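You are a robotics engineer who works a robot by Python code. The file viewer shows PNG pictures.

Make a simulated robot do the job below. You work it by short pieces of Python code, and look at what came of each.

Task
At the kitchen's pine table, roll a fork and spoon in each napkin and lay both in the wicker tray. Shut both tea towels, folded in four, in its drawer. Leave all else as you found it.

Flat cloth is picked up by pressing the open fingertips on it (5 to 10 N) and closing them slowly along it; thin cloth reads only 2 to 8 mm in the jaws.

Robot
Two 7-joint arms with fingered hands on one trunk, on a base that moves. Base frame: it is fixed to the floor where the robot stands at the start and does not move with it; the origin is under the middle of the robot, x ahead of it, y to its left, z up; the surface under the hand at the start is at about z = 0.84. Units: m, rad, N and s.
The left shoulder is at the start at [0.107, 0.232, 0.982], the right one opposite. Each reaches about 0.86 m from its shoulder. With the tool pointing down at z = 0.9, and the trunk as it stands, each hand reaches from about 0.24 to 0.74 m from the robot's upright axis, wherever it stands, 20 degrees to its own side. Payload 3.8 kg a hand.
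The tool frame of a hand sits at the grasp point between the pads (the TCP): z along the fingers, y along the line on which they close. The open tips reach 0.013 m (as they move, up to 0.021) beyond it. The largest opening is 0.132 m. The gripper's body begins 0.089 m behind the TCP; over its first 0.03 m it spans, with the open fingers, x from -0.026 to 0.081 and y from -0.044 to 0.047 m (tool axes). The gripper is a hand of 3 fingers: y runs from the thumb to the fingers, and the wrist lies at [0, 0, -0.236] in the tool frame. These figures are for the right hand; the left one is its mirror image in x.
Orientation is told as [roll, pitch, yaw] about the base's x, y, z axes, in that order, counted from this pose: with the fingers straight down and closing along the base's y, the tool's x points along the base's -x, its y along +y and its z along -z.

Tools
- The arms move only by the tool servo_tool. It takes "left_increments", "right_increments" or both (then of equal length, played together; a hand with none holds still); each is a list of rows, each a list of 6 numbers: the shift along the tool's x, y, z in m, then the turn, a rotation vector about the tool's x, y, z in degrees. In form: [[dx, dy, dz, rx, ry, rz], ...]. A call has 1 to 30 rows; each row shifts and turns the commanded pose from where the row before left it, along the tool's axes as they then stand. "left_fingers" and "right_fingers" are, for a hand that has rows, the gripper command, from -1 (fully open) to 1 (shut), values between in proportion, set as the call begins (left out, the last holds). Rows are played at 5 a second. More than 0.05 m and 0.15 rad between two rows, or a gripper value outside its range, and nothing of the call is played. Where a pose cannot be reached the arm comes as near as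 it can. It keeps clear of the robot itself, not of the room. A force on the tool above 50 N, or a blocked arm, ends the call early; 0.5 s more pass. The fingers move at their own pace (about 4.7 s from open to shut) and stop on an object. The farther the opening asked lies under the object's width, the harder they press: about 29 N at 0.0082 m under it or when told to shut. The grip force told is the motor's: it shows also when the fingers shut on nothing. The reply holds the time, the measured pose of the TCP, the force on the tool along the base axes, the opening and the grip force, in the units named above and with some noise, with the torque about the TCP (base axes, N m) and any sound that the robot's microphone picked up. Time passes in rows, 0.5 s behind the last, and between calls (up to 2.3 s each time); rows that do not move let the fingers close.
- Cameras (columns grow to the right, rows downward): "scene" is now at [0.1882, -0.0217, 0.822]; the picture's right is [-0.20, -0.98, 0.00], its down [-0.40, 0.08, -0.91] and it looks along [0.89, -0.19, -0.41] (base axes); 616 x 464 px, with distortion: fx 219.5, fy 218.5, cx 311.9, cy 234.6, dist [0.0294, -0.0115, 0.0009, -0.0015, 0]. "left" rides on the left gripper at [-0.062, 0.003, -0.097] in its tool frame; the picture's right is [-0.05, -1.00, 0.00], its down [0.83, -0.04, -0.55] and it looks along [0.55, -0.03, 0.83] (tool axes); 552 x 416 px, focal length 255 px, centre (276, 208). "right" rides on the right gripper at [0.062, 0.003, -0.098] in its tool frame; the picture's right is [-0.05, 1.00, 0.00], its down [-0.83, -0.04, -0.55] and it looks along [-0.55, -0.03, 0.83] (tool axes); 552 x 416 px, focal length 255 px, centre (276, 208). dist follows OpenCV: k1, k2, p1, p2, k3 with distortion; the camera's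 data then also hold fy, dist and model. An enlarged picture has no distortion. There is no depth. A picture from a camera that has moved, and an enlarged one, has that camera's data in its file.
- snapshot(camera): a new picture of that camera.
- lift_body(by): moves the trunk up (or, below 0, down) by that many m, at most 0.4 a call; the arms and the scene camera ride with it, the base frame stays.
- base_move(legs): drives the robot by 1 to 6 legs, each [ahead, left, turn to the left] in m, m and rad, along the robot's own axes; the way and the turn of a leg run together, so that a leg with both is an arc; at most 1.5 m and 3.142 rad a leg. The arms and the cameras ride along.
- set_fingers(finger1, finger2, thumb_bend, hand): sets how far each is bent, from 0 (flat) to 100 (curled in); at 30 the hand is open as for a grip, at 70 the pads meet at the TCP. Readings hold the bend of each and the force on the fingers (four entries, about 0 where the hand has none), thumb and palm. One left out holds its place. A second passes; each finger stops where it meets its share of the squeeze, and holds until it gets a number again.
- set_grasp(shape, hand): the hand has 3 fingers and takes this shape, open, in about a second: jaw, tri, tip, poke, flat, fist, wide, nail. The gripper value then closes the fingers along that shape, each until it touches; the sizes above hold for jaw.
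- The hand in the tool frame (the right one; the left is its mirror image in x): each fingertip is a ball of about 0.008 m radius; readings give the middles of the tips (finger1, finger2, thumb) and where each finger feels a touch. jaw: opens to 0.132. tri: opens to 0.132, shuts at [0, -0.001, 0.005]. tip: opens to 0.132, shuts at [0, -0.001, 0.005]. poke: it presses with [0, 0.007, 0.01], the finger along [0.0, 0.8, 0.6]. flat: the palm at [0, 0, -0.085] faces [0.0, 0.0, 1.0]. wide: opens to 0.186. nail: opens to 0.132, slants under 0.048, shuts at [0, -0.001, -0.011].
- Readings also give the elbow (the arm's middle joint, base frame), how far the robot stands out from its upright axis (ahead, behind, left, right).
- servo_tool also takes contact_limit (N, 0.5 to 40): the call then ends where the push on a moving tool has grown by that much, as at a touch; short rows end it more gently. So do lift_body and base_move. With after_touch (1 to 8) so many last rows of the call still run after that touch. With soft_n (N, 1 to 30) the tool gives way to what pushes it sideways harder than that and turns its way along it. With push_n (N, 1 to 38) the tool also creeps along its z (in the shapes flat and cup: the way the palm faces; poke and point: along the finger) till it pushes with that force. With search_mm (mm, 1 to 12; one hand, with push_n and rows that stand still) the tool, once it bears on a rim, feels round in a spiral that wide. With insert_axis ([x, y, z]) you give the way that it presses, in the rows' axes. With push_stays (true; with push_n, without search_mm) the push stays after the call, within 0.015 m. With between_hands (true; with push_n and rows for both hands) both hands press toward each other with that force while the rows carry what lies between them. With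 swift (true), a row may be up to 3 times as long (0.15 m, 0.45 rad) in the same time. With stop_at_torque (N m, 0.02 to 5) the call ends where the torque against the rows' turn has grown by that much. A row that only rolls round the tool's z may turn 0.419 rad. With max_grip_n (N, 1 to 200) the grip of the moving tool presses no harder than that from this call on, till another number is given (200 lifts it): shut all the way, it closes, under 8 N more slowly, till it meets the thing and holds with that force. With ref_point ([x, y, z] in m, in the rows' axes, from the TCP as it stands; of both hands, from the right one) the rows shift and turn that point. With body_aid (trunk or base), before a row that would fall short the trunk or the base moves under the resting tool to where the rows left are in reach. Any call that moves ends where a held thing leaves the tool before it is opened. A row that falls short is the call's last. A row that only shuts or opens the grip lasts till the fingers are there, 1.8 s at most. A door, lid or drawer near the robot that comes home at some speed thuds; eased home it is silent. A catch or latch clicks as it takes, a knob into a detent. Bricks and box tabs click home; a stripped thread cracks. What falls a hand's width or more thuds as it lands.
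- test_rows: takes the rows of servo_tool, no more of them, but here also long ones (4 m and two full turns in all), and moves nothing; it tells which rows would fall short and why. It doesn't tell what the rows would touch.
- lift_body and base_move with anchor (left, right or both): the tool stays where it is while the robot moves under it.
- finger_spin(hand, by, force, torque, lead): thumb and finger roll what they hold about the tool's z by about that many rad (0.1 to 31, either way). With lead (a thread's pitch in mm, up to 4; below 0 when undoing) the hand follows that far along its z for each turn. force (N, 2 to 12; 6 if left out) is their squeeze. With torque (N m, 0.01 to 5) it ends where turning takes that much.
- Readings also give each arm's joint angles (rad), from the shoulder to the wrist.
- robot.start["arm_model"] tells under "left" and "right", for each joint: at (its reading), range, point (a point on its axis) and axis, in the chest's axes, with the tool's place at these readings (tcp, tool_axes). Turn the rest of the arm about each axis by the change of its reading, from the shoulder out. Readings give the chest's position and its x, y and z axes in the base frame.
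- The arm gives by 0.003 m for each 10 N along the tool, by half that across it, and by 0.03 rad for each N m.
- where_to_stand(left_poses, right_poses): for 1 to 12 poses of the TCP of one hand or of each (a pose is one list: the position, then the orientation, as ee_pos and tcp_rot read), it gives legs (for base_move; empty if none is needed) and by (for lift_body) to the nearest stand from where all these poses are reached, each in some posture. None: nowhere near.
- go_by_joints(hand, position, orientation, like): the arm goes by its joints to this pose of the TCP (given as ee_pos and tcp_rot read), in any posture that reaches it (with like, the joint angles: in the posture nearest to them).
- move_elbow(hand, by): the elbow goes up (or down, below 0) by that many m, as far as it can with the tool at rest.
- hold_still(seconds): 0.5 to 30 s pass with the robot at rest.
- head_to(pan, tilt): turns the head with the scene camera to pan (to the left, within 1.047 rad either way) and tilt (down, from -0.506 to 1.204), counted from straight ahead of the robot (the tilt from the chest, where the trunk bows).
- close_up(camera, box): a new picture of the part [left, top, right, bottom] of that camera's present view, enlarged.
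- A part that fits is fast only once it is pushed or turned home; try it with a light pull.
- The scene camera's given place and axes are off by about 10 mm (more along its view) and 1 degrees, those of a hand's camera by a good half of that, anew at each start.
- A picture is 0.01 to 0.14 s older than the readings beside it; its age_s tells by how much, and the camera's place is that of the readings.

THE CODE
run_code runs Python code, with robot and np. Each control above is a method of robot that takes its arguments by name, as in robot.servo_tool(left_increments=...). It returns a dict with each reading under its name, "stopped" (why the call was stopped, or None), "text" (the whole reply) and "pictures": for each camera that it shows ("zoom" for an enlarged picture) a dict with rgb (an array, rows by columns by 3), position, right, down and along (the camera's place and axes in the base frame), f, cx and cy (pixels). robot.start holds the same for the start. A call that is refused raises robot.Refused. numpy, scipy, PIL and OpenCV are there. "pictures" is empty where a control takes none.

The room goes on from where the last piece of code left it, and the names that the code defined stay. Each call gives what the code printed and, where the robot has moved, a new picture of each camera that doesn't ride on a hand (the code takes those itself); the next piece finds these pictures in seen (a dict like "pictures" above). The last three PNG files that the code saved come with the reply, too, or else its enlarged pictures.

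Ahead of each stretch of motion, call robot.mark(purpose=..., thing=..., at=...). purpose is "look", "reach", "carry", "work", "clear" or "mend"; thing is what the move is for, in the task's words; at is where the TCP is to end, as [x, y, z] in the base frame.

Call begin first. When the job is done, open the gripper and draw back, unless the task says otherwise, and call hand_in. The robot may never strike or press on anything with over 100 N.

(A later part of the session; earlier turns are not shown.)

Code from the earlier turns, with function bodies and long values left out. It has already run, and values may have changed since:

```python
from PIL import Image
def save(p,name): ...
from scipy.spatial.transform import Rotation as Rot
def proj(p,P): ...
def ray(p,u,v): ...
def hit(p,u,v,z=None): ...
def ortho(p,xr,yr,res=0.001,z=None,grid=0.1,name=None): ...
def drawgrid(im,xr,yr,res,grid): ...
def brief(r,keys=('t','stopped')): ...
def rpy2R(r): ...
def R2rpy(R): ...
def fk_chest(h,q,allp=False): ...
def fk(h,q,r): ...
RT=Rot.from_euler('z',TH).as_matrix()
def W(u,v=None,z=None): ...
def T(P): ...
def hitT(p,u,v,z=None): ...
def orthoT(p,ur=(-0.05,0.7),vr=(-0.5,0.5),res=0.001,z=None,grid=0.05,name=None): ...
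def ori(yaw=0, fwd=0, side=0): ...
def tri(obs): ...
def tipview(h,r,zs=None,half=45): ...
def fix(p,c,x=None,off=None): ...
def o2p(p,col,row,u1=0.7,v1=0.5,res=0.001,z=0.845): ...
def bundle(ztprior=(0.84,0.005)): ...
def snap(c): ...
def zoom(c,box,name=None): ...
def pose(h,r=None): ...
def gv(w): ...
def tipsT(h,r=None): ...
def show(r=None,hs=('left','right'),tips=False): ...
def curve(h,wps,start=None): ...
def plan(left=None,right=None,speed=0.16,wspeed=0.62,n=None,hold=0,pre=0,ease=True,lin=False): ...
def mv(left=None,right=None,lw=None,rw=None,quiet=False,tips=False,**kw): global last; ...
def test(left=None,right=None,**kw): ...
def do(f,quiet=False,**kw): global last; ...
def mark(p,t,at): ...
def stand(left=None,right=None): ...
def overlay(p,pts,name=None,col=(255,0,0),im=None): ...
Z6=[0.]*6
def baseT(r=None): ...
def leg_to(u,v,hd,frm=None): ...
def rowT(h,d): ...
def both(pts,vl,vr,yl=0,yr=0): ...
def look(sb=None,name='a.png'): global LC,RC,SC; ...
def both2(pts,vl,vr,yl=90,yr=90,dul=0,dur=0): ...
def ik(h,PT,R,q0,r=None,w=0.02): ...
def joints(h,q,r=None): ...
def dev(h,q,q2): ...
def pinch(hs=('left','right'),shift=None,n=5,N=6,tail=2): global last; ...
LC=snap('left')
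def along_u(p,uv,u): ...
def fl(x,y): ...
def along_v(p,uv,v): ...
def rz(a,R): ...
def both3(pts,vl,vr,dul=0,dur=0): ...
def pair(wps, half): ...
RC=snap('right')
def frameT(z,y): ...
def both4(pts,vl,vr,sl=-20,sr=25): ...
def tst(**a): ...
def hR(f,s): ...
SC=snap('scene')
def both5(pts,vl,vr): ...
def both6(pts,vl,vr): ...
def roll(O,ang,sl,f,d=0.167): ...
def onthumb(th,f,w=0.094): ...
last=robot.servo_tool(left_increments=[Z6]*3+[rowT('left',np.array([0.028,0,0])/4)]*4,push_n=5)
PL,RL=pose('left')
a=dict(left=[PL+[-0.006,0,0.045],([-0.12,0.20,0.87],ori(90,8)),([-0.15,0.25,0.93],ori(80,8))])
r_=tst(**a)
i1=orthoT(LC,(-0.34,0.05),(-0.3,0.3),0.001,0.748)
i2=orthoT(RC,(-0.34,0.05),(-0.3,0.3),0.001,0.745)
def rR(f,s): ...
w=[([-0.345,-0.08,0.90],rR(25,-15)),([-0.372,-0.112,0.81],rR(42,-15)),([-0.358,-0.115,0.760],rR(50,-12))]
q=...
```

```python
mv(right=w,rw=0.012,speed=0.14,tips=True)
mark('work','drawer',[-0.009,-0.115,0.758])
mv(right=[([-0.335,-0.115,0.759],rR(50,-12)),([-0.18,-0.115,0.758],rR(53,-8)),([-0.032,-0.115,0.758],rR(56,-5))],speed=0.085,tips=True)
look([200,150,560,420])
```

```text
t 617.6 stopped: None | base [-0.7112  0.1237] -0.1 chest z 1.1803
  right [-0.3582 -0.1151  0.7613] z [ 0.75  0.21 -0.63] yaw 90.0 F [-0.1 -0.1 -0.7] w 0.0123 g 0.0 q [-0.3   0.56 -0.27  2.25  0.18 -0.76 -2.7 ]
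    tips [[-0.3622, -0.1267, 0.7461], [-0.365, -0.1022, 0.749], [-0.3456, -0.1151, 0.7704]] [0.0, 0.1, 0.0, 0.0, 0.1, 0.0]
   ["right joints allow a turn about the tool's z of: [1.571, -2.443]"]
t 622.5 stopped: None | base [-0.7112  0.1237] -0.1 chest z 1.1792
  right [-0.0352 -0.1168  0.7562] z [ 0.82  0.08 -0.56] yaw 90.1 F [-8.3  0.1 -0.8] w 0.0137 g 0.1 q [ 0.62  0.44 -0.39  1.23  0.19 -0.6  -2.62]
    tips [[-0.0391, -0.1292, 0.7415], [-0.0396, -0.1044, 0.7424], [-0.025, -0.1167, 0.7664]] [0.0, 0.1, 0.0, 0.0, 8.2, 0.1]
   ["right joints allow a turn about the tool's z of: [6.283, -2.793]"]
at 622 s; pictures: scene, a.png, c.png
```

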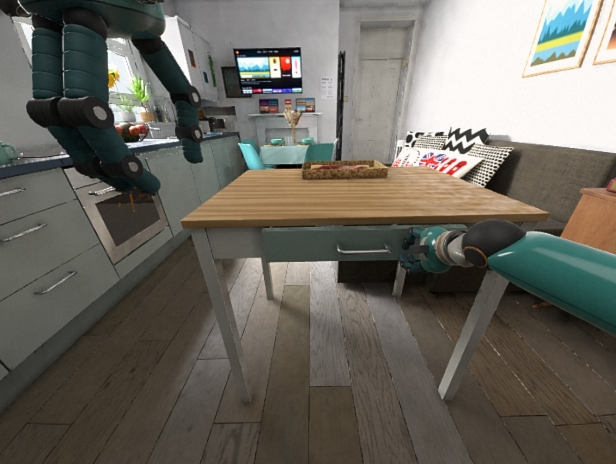

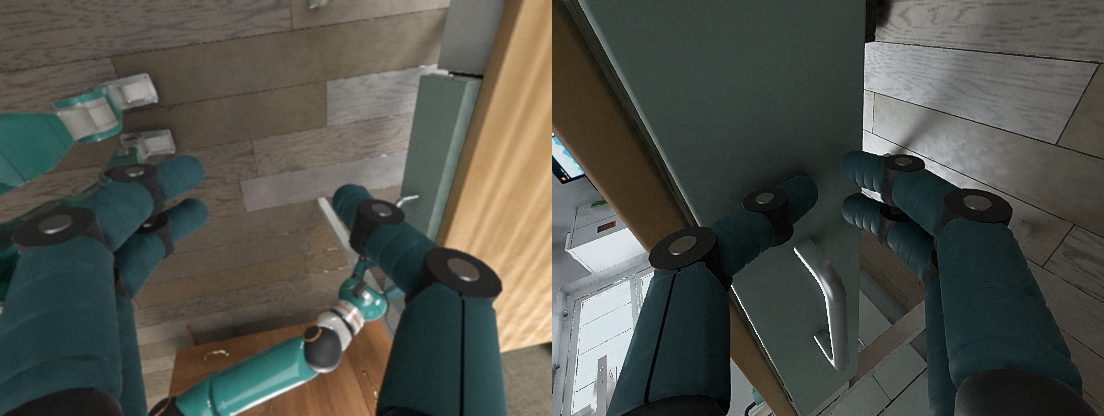

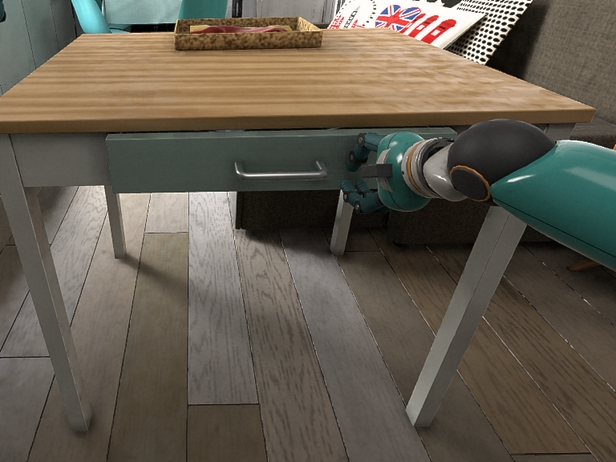

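```python
mv(right=[[0.006,-0.1165,0.757]],n=12,ease=False,contact_limit=9,tips=True)
print(last['text'][-400:])
look([230,190,480,300])
```

```text
t 625.1 stopped: stopped in row 11 (right hand): the force on the tool changed by as much as was asked; the commanded pose now lies on the row's line, as far along as the tool got | base [-0.7111  0.1237] -0.1 chest z 1.1794
  right [-0.0113 -0.117   0.7563] z [ 0.82  0.08 -0.56] yaw 89.9 F [-11.3  -1.   -1.1] w 0.0131 g 0.1 q [ 0.72  0.45 -0.46  1.09  0.22 -0.55 -2.57]
    tips [[-0.0152, -0.1295, 0.7417], [-0.0156, -0.1047, 0.7425], [-0.001, -0.1169, 0.7665]] [0.0, 0.1, 0.0, 0.0, 11.6, 0.0]
   ["right joints allow a turn about the tool's z of: [6.283, -2.793]", 'heard: thud', "stopped in row 11 (right hand): the force on the tool changed by as much as was asked; the commanded pose now lies on the row's line, as far along as the tool got"]
0.3828, 0.3261, -0.262]
stands out: [0.72, 0.28, 0.48, 0.42]
chest position: [-0.3924, 0.3249, 1.1794]
chest axes: [[0.9558, -0.2549, -0.1464], [0.2576, 0.9662, 0.0], [0.1415, -0.0378, 0.9892]]
head pan, tilt: [-0.002, 0.499]
heard: thud
stopped in row 11 (right hand): the force on the tool changed by as much as was asked; the commanded pose now lies on the row's line, as far along as the tool got
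at 625 s; pictures: scene, a.png, c.png
```

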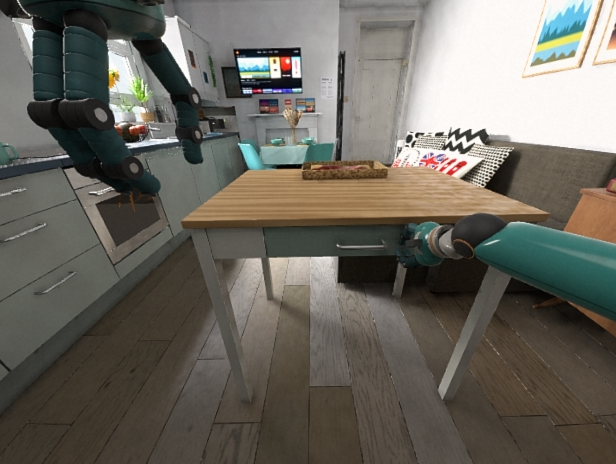

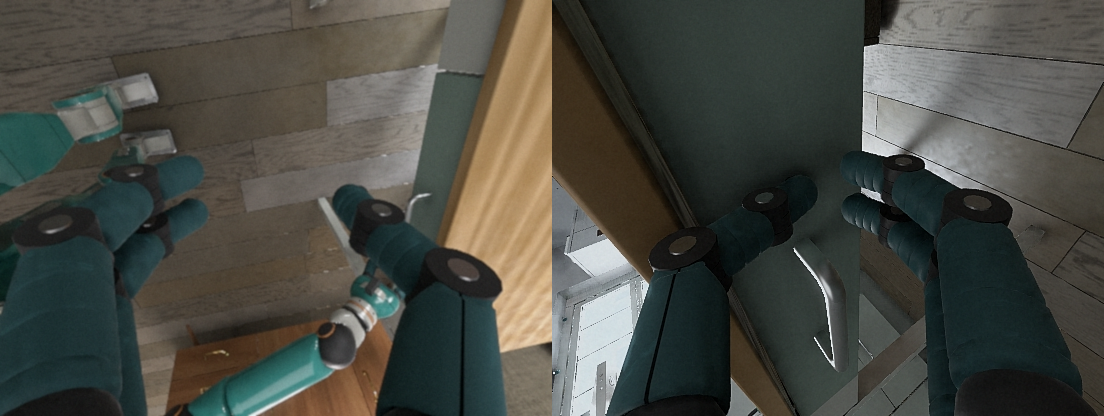

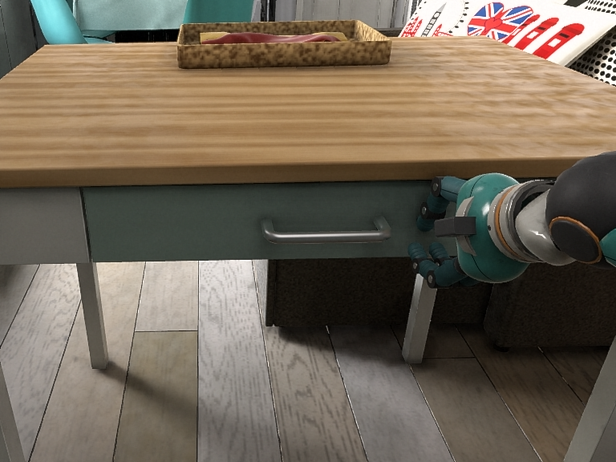

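```python
mark('clear','drawer',[-0.24,-0.15,0.90])
w=[([-0.075,-0.12,0.775],rR(55,-5)),([-0.24,-0.15,0.90],rR(40,-8))]
print(tst(right=w))
mv(right=w[:1],speed=0.12,quiet=True)
mv(right=w[1:],left=[pose('left')[0]+[-0.01,0,0]],rw=0.132,lw=0.132,speed=0.12,hold=8)
look([230,140,480,290])
Zt=zoom('scene',[290,145,400,195],'b.png')
ZLd=zoom('left',[380,20,520,240])
print('bar',tri([(SC,337,248),(LC,410,202)]))
```

```text
(11, 'every row is in reach')
t 630.3 stopped: None | base [-0.7112  0.1237] -0.1 chest z 1.1792
  left [-0.2907  0.2511  1.0204] z [ 0.14  0.   -0.99] yaw 79.7 F [ 0.4  0.5 -0.2] w 0.1319 g 0.1 q [ 1.73  1.06 -1.3   2.06 -1.51  1.5   1.19]
  right [-0.2401 -0.1513  0.8998] z [ 0.64  0.14 -0.76] yaw 90.6 F [-0.  -0.2 -0.4] w 0.1319 g 0.0 q [ 0.33  0.92 -0.22  2.25  0.66 -1.35 -2.43]
   ["left joints allow a turn about the tool's z of: [4.189, -1.745]", "right joints allow a turn about the tool's z of: [3.316, -1.222]"]
bar (array([-0.0441,  0.0547,  0.7781]), [array([ 1.1, -1.6]), array([-1.8, -2.1])])
at 630 s; pictures: scene, a.png, c.png, b.png
```

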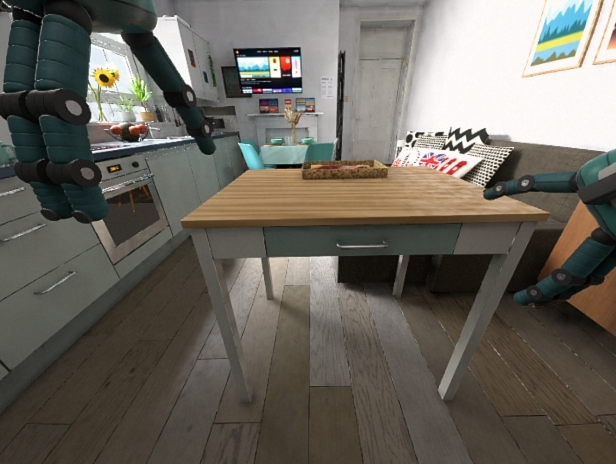

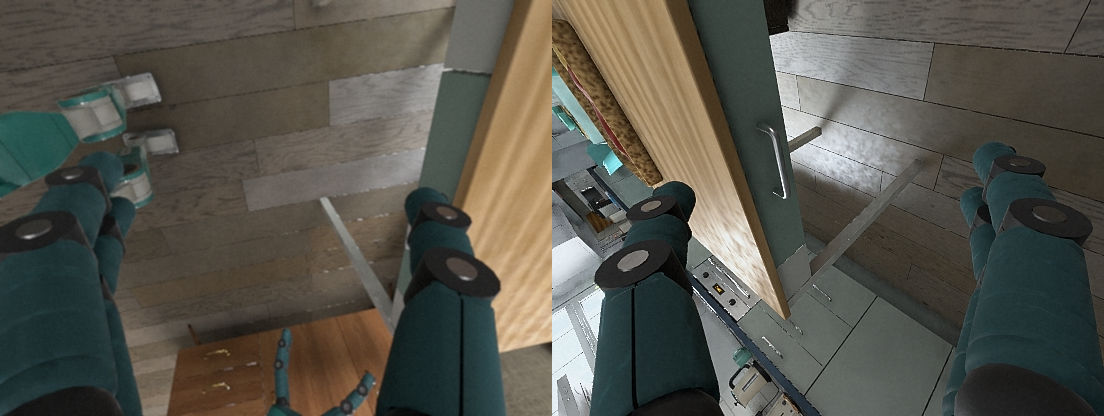

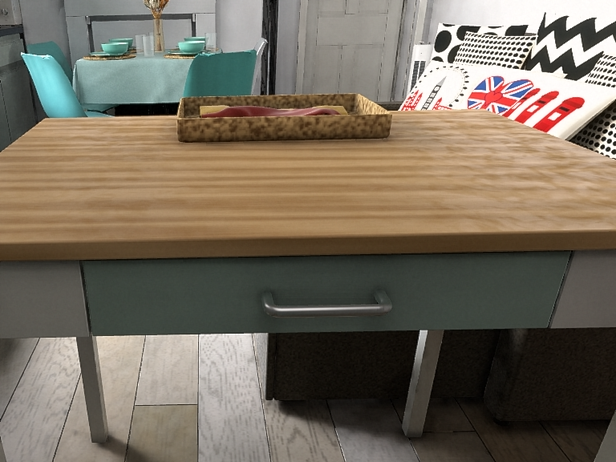

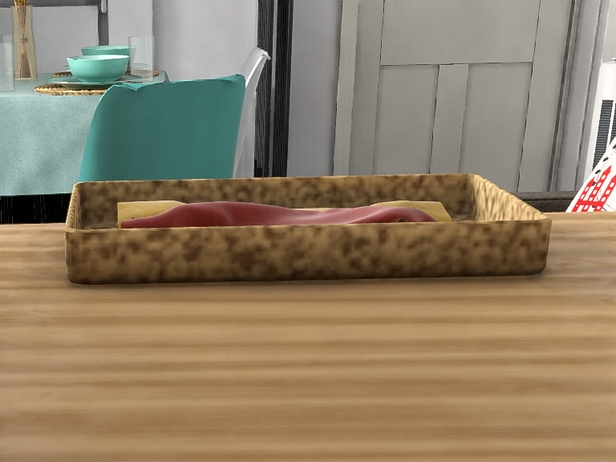

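```python
ZS=zoom('scene',[230,140,480,290])
print(tri([(ZS,267,310),(RC,236,194)]),tri([(ZS,387,307),(RC,221,131)]))
print(along_u(RC,(230,160),-0.022))
zoom('left',[400,30,510,115],'a.png');zoom('right',[150,0,300,280],'b.png');
print('tray',hitT(ZS,179,140,z=0.84),hitT(ZS,390,137,z=0.84))
```

```text
(array([-0.0155,  0.0507,  0.7562]), [array([0.4, 2.8]), array([-1.6,  0.5])]) (array([-0.0211, -0.0704,  0.7634]), [array([0.2, 1. ]), array([-0.7,  0.2])])
[-0.022  -0.0211  0.7567]
tray [0.3747 0.1525 0.84  ] [ 0.373  -0.1828  0.84  ]
at 630 s; pictures: a.png, b.png
```

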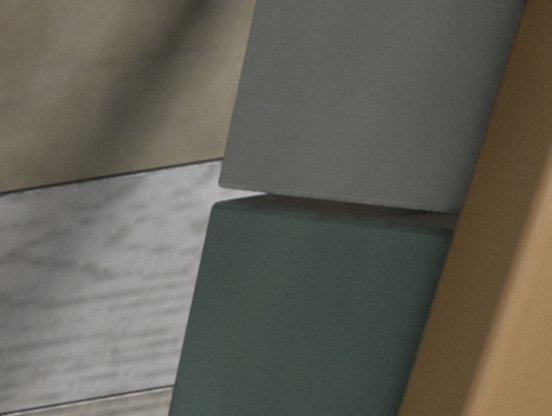

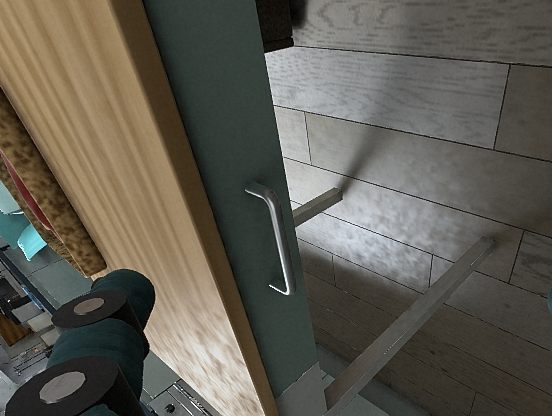

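Request:
hand_in()

```text
Handed in.
```

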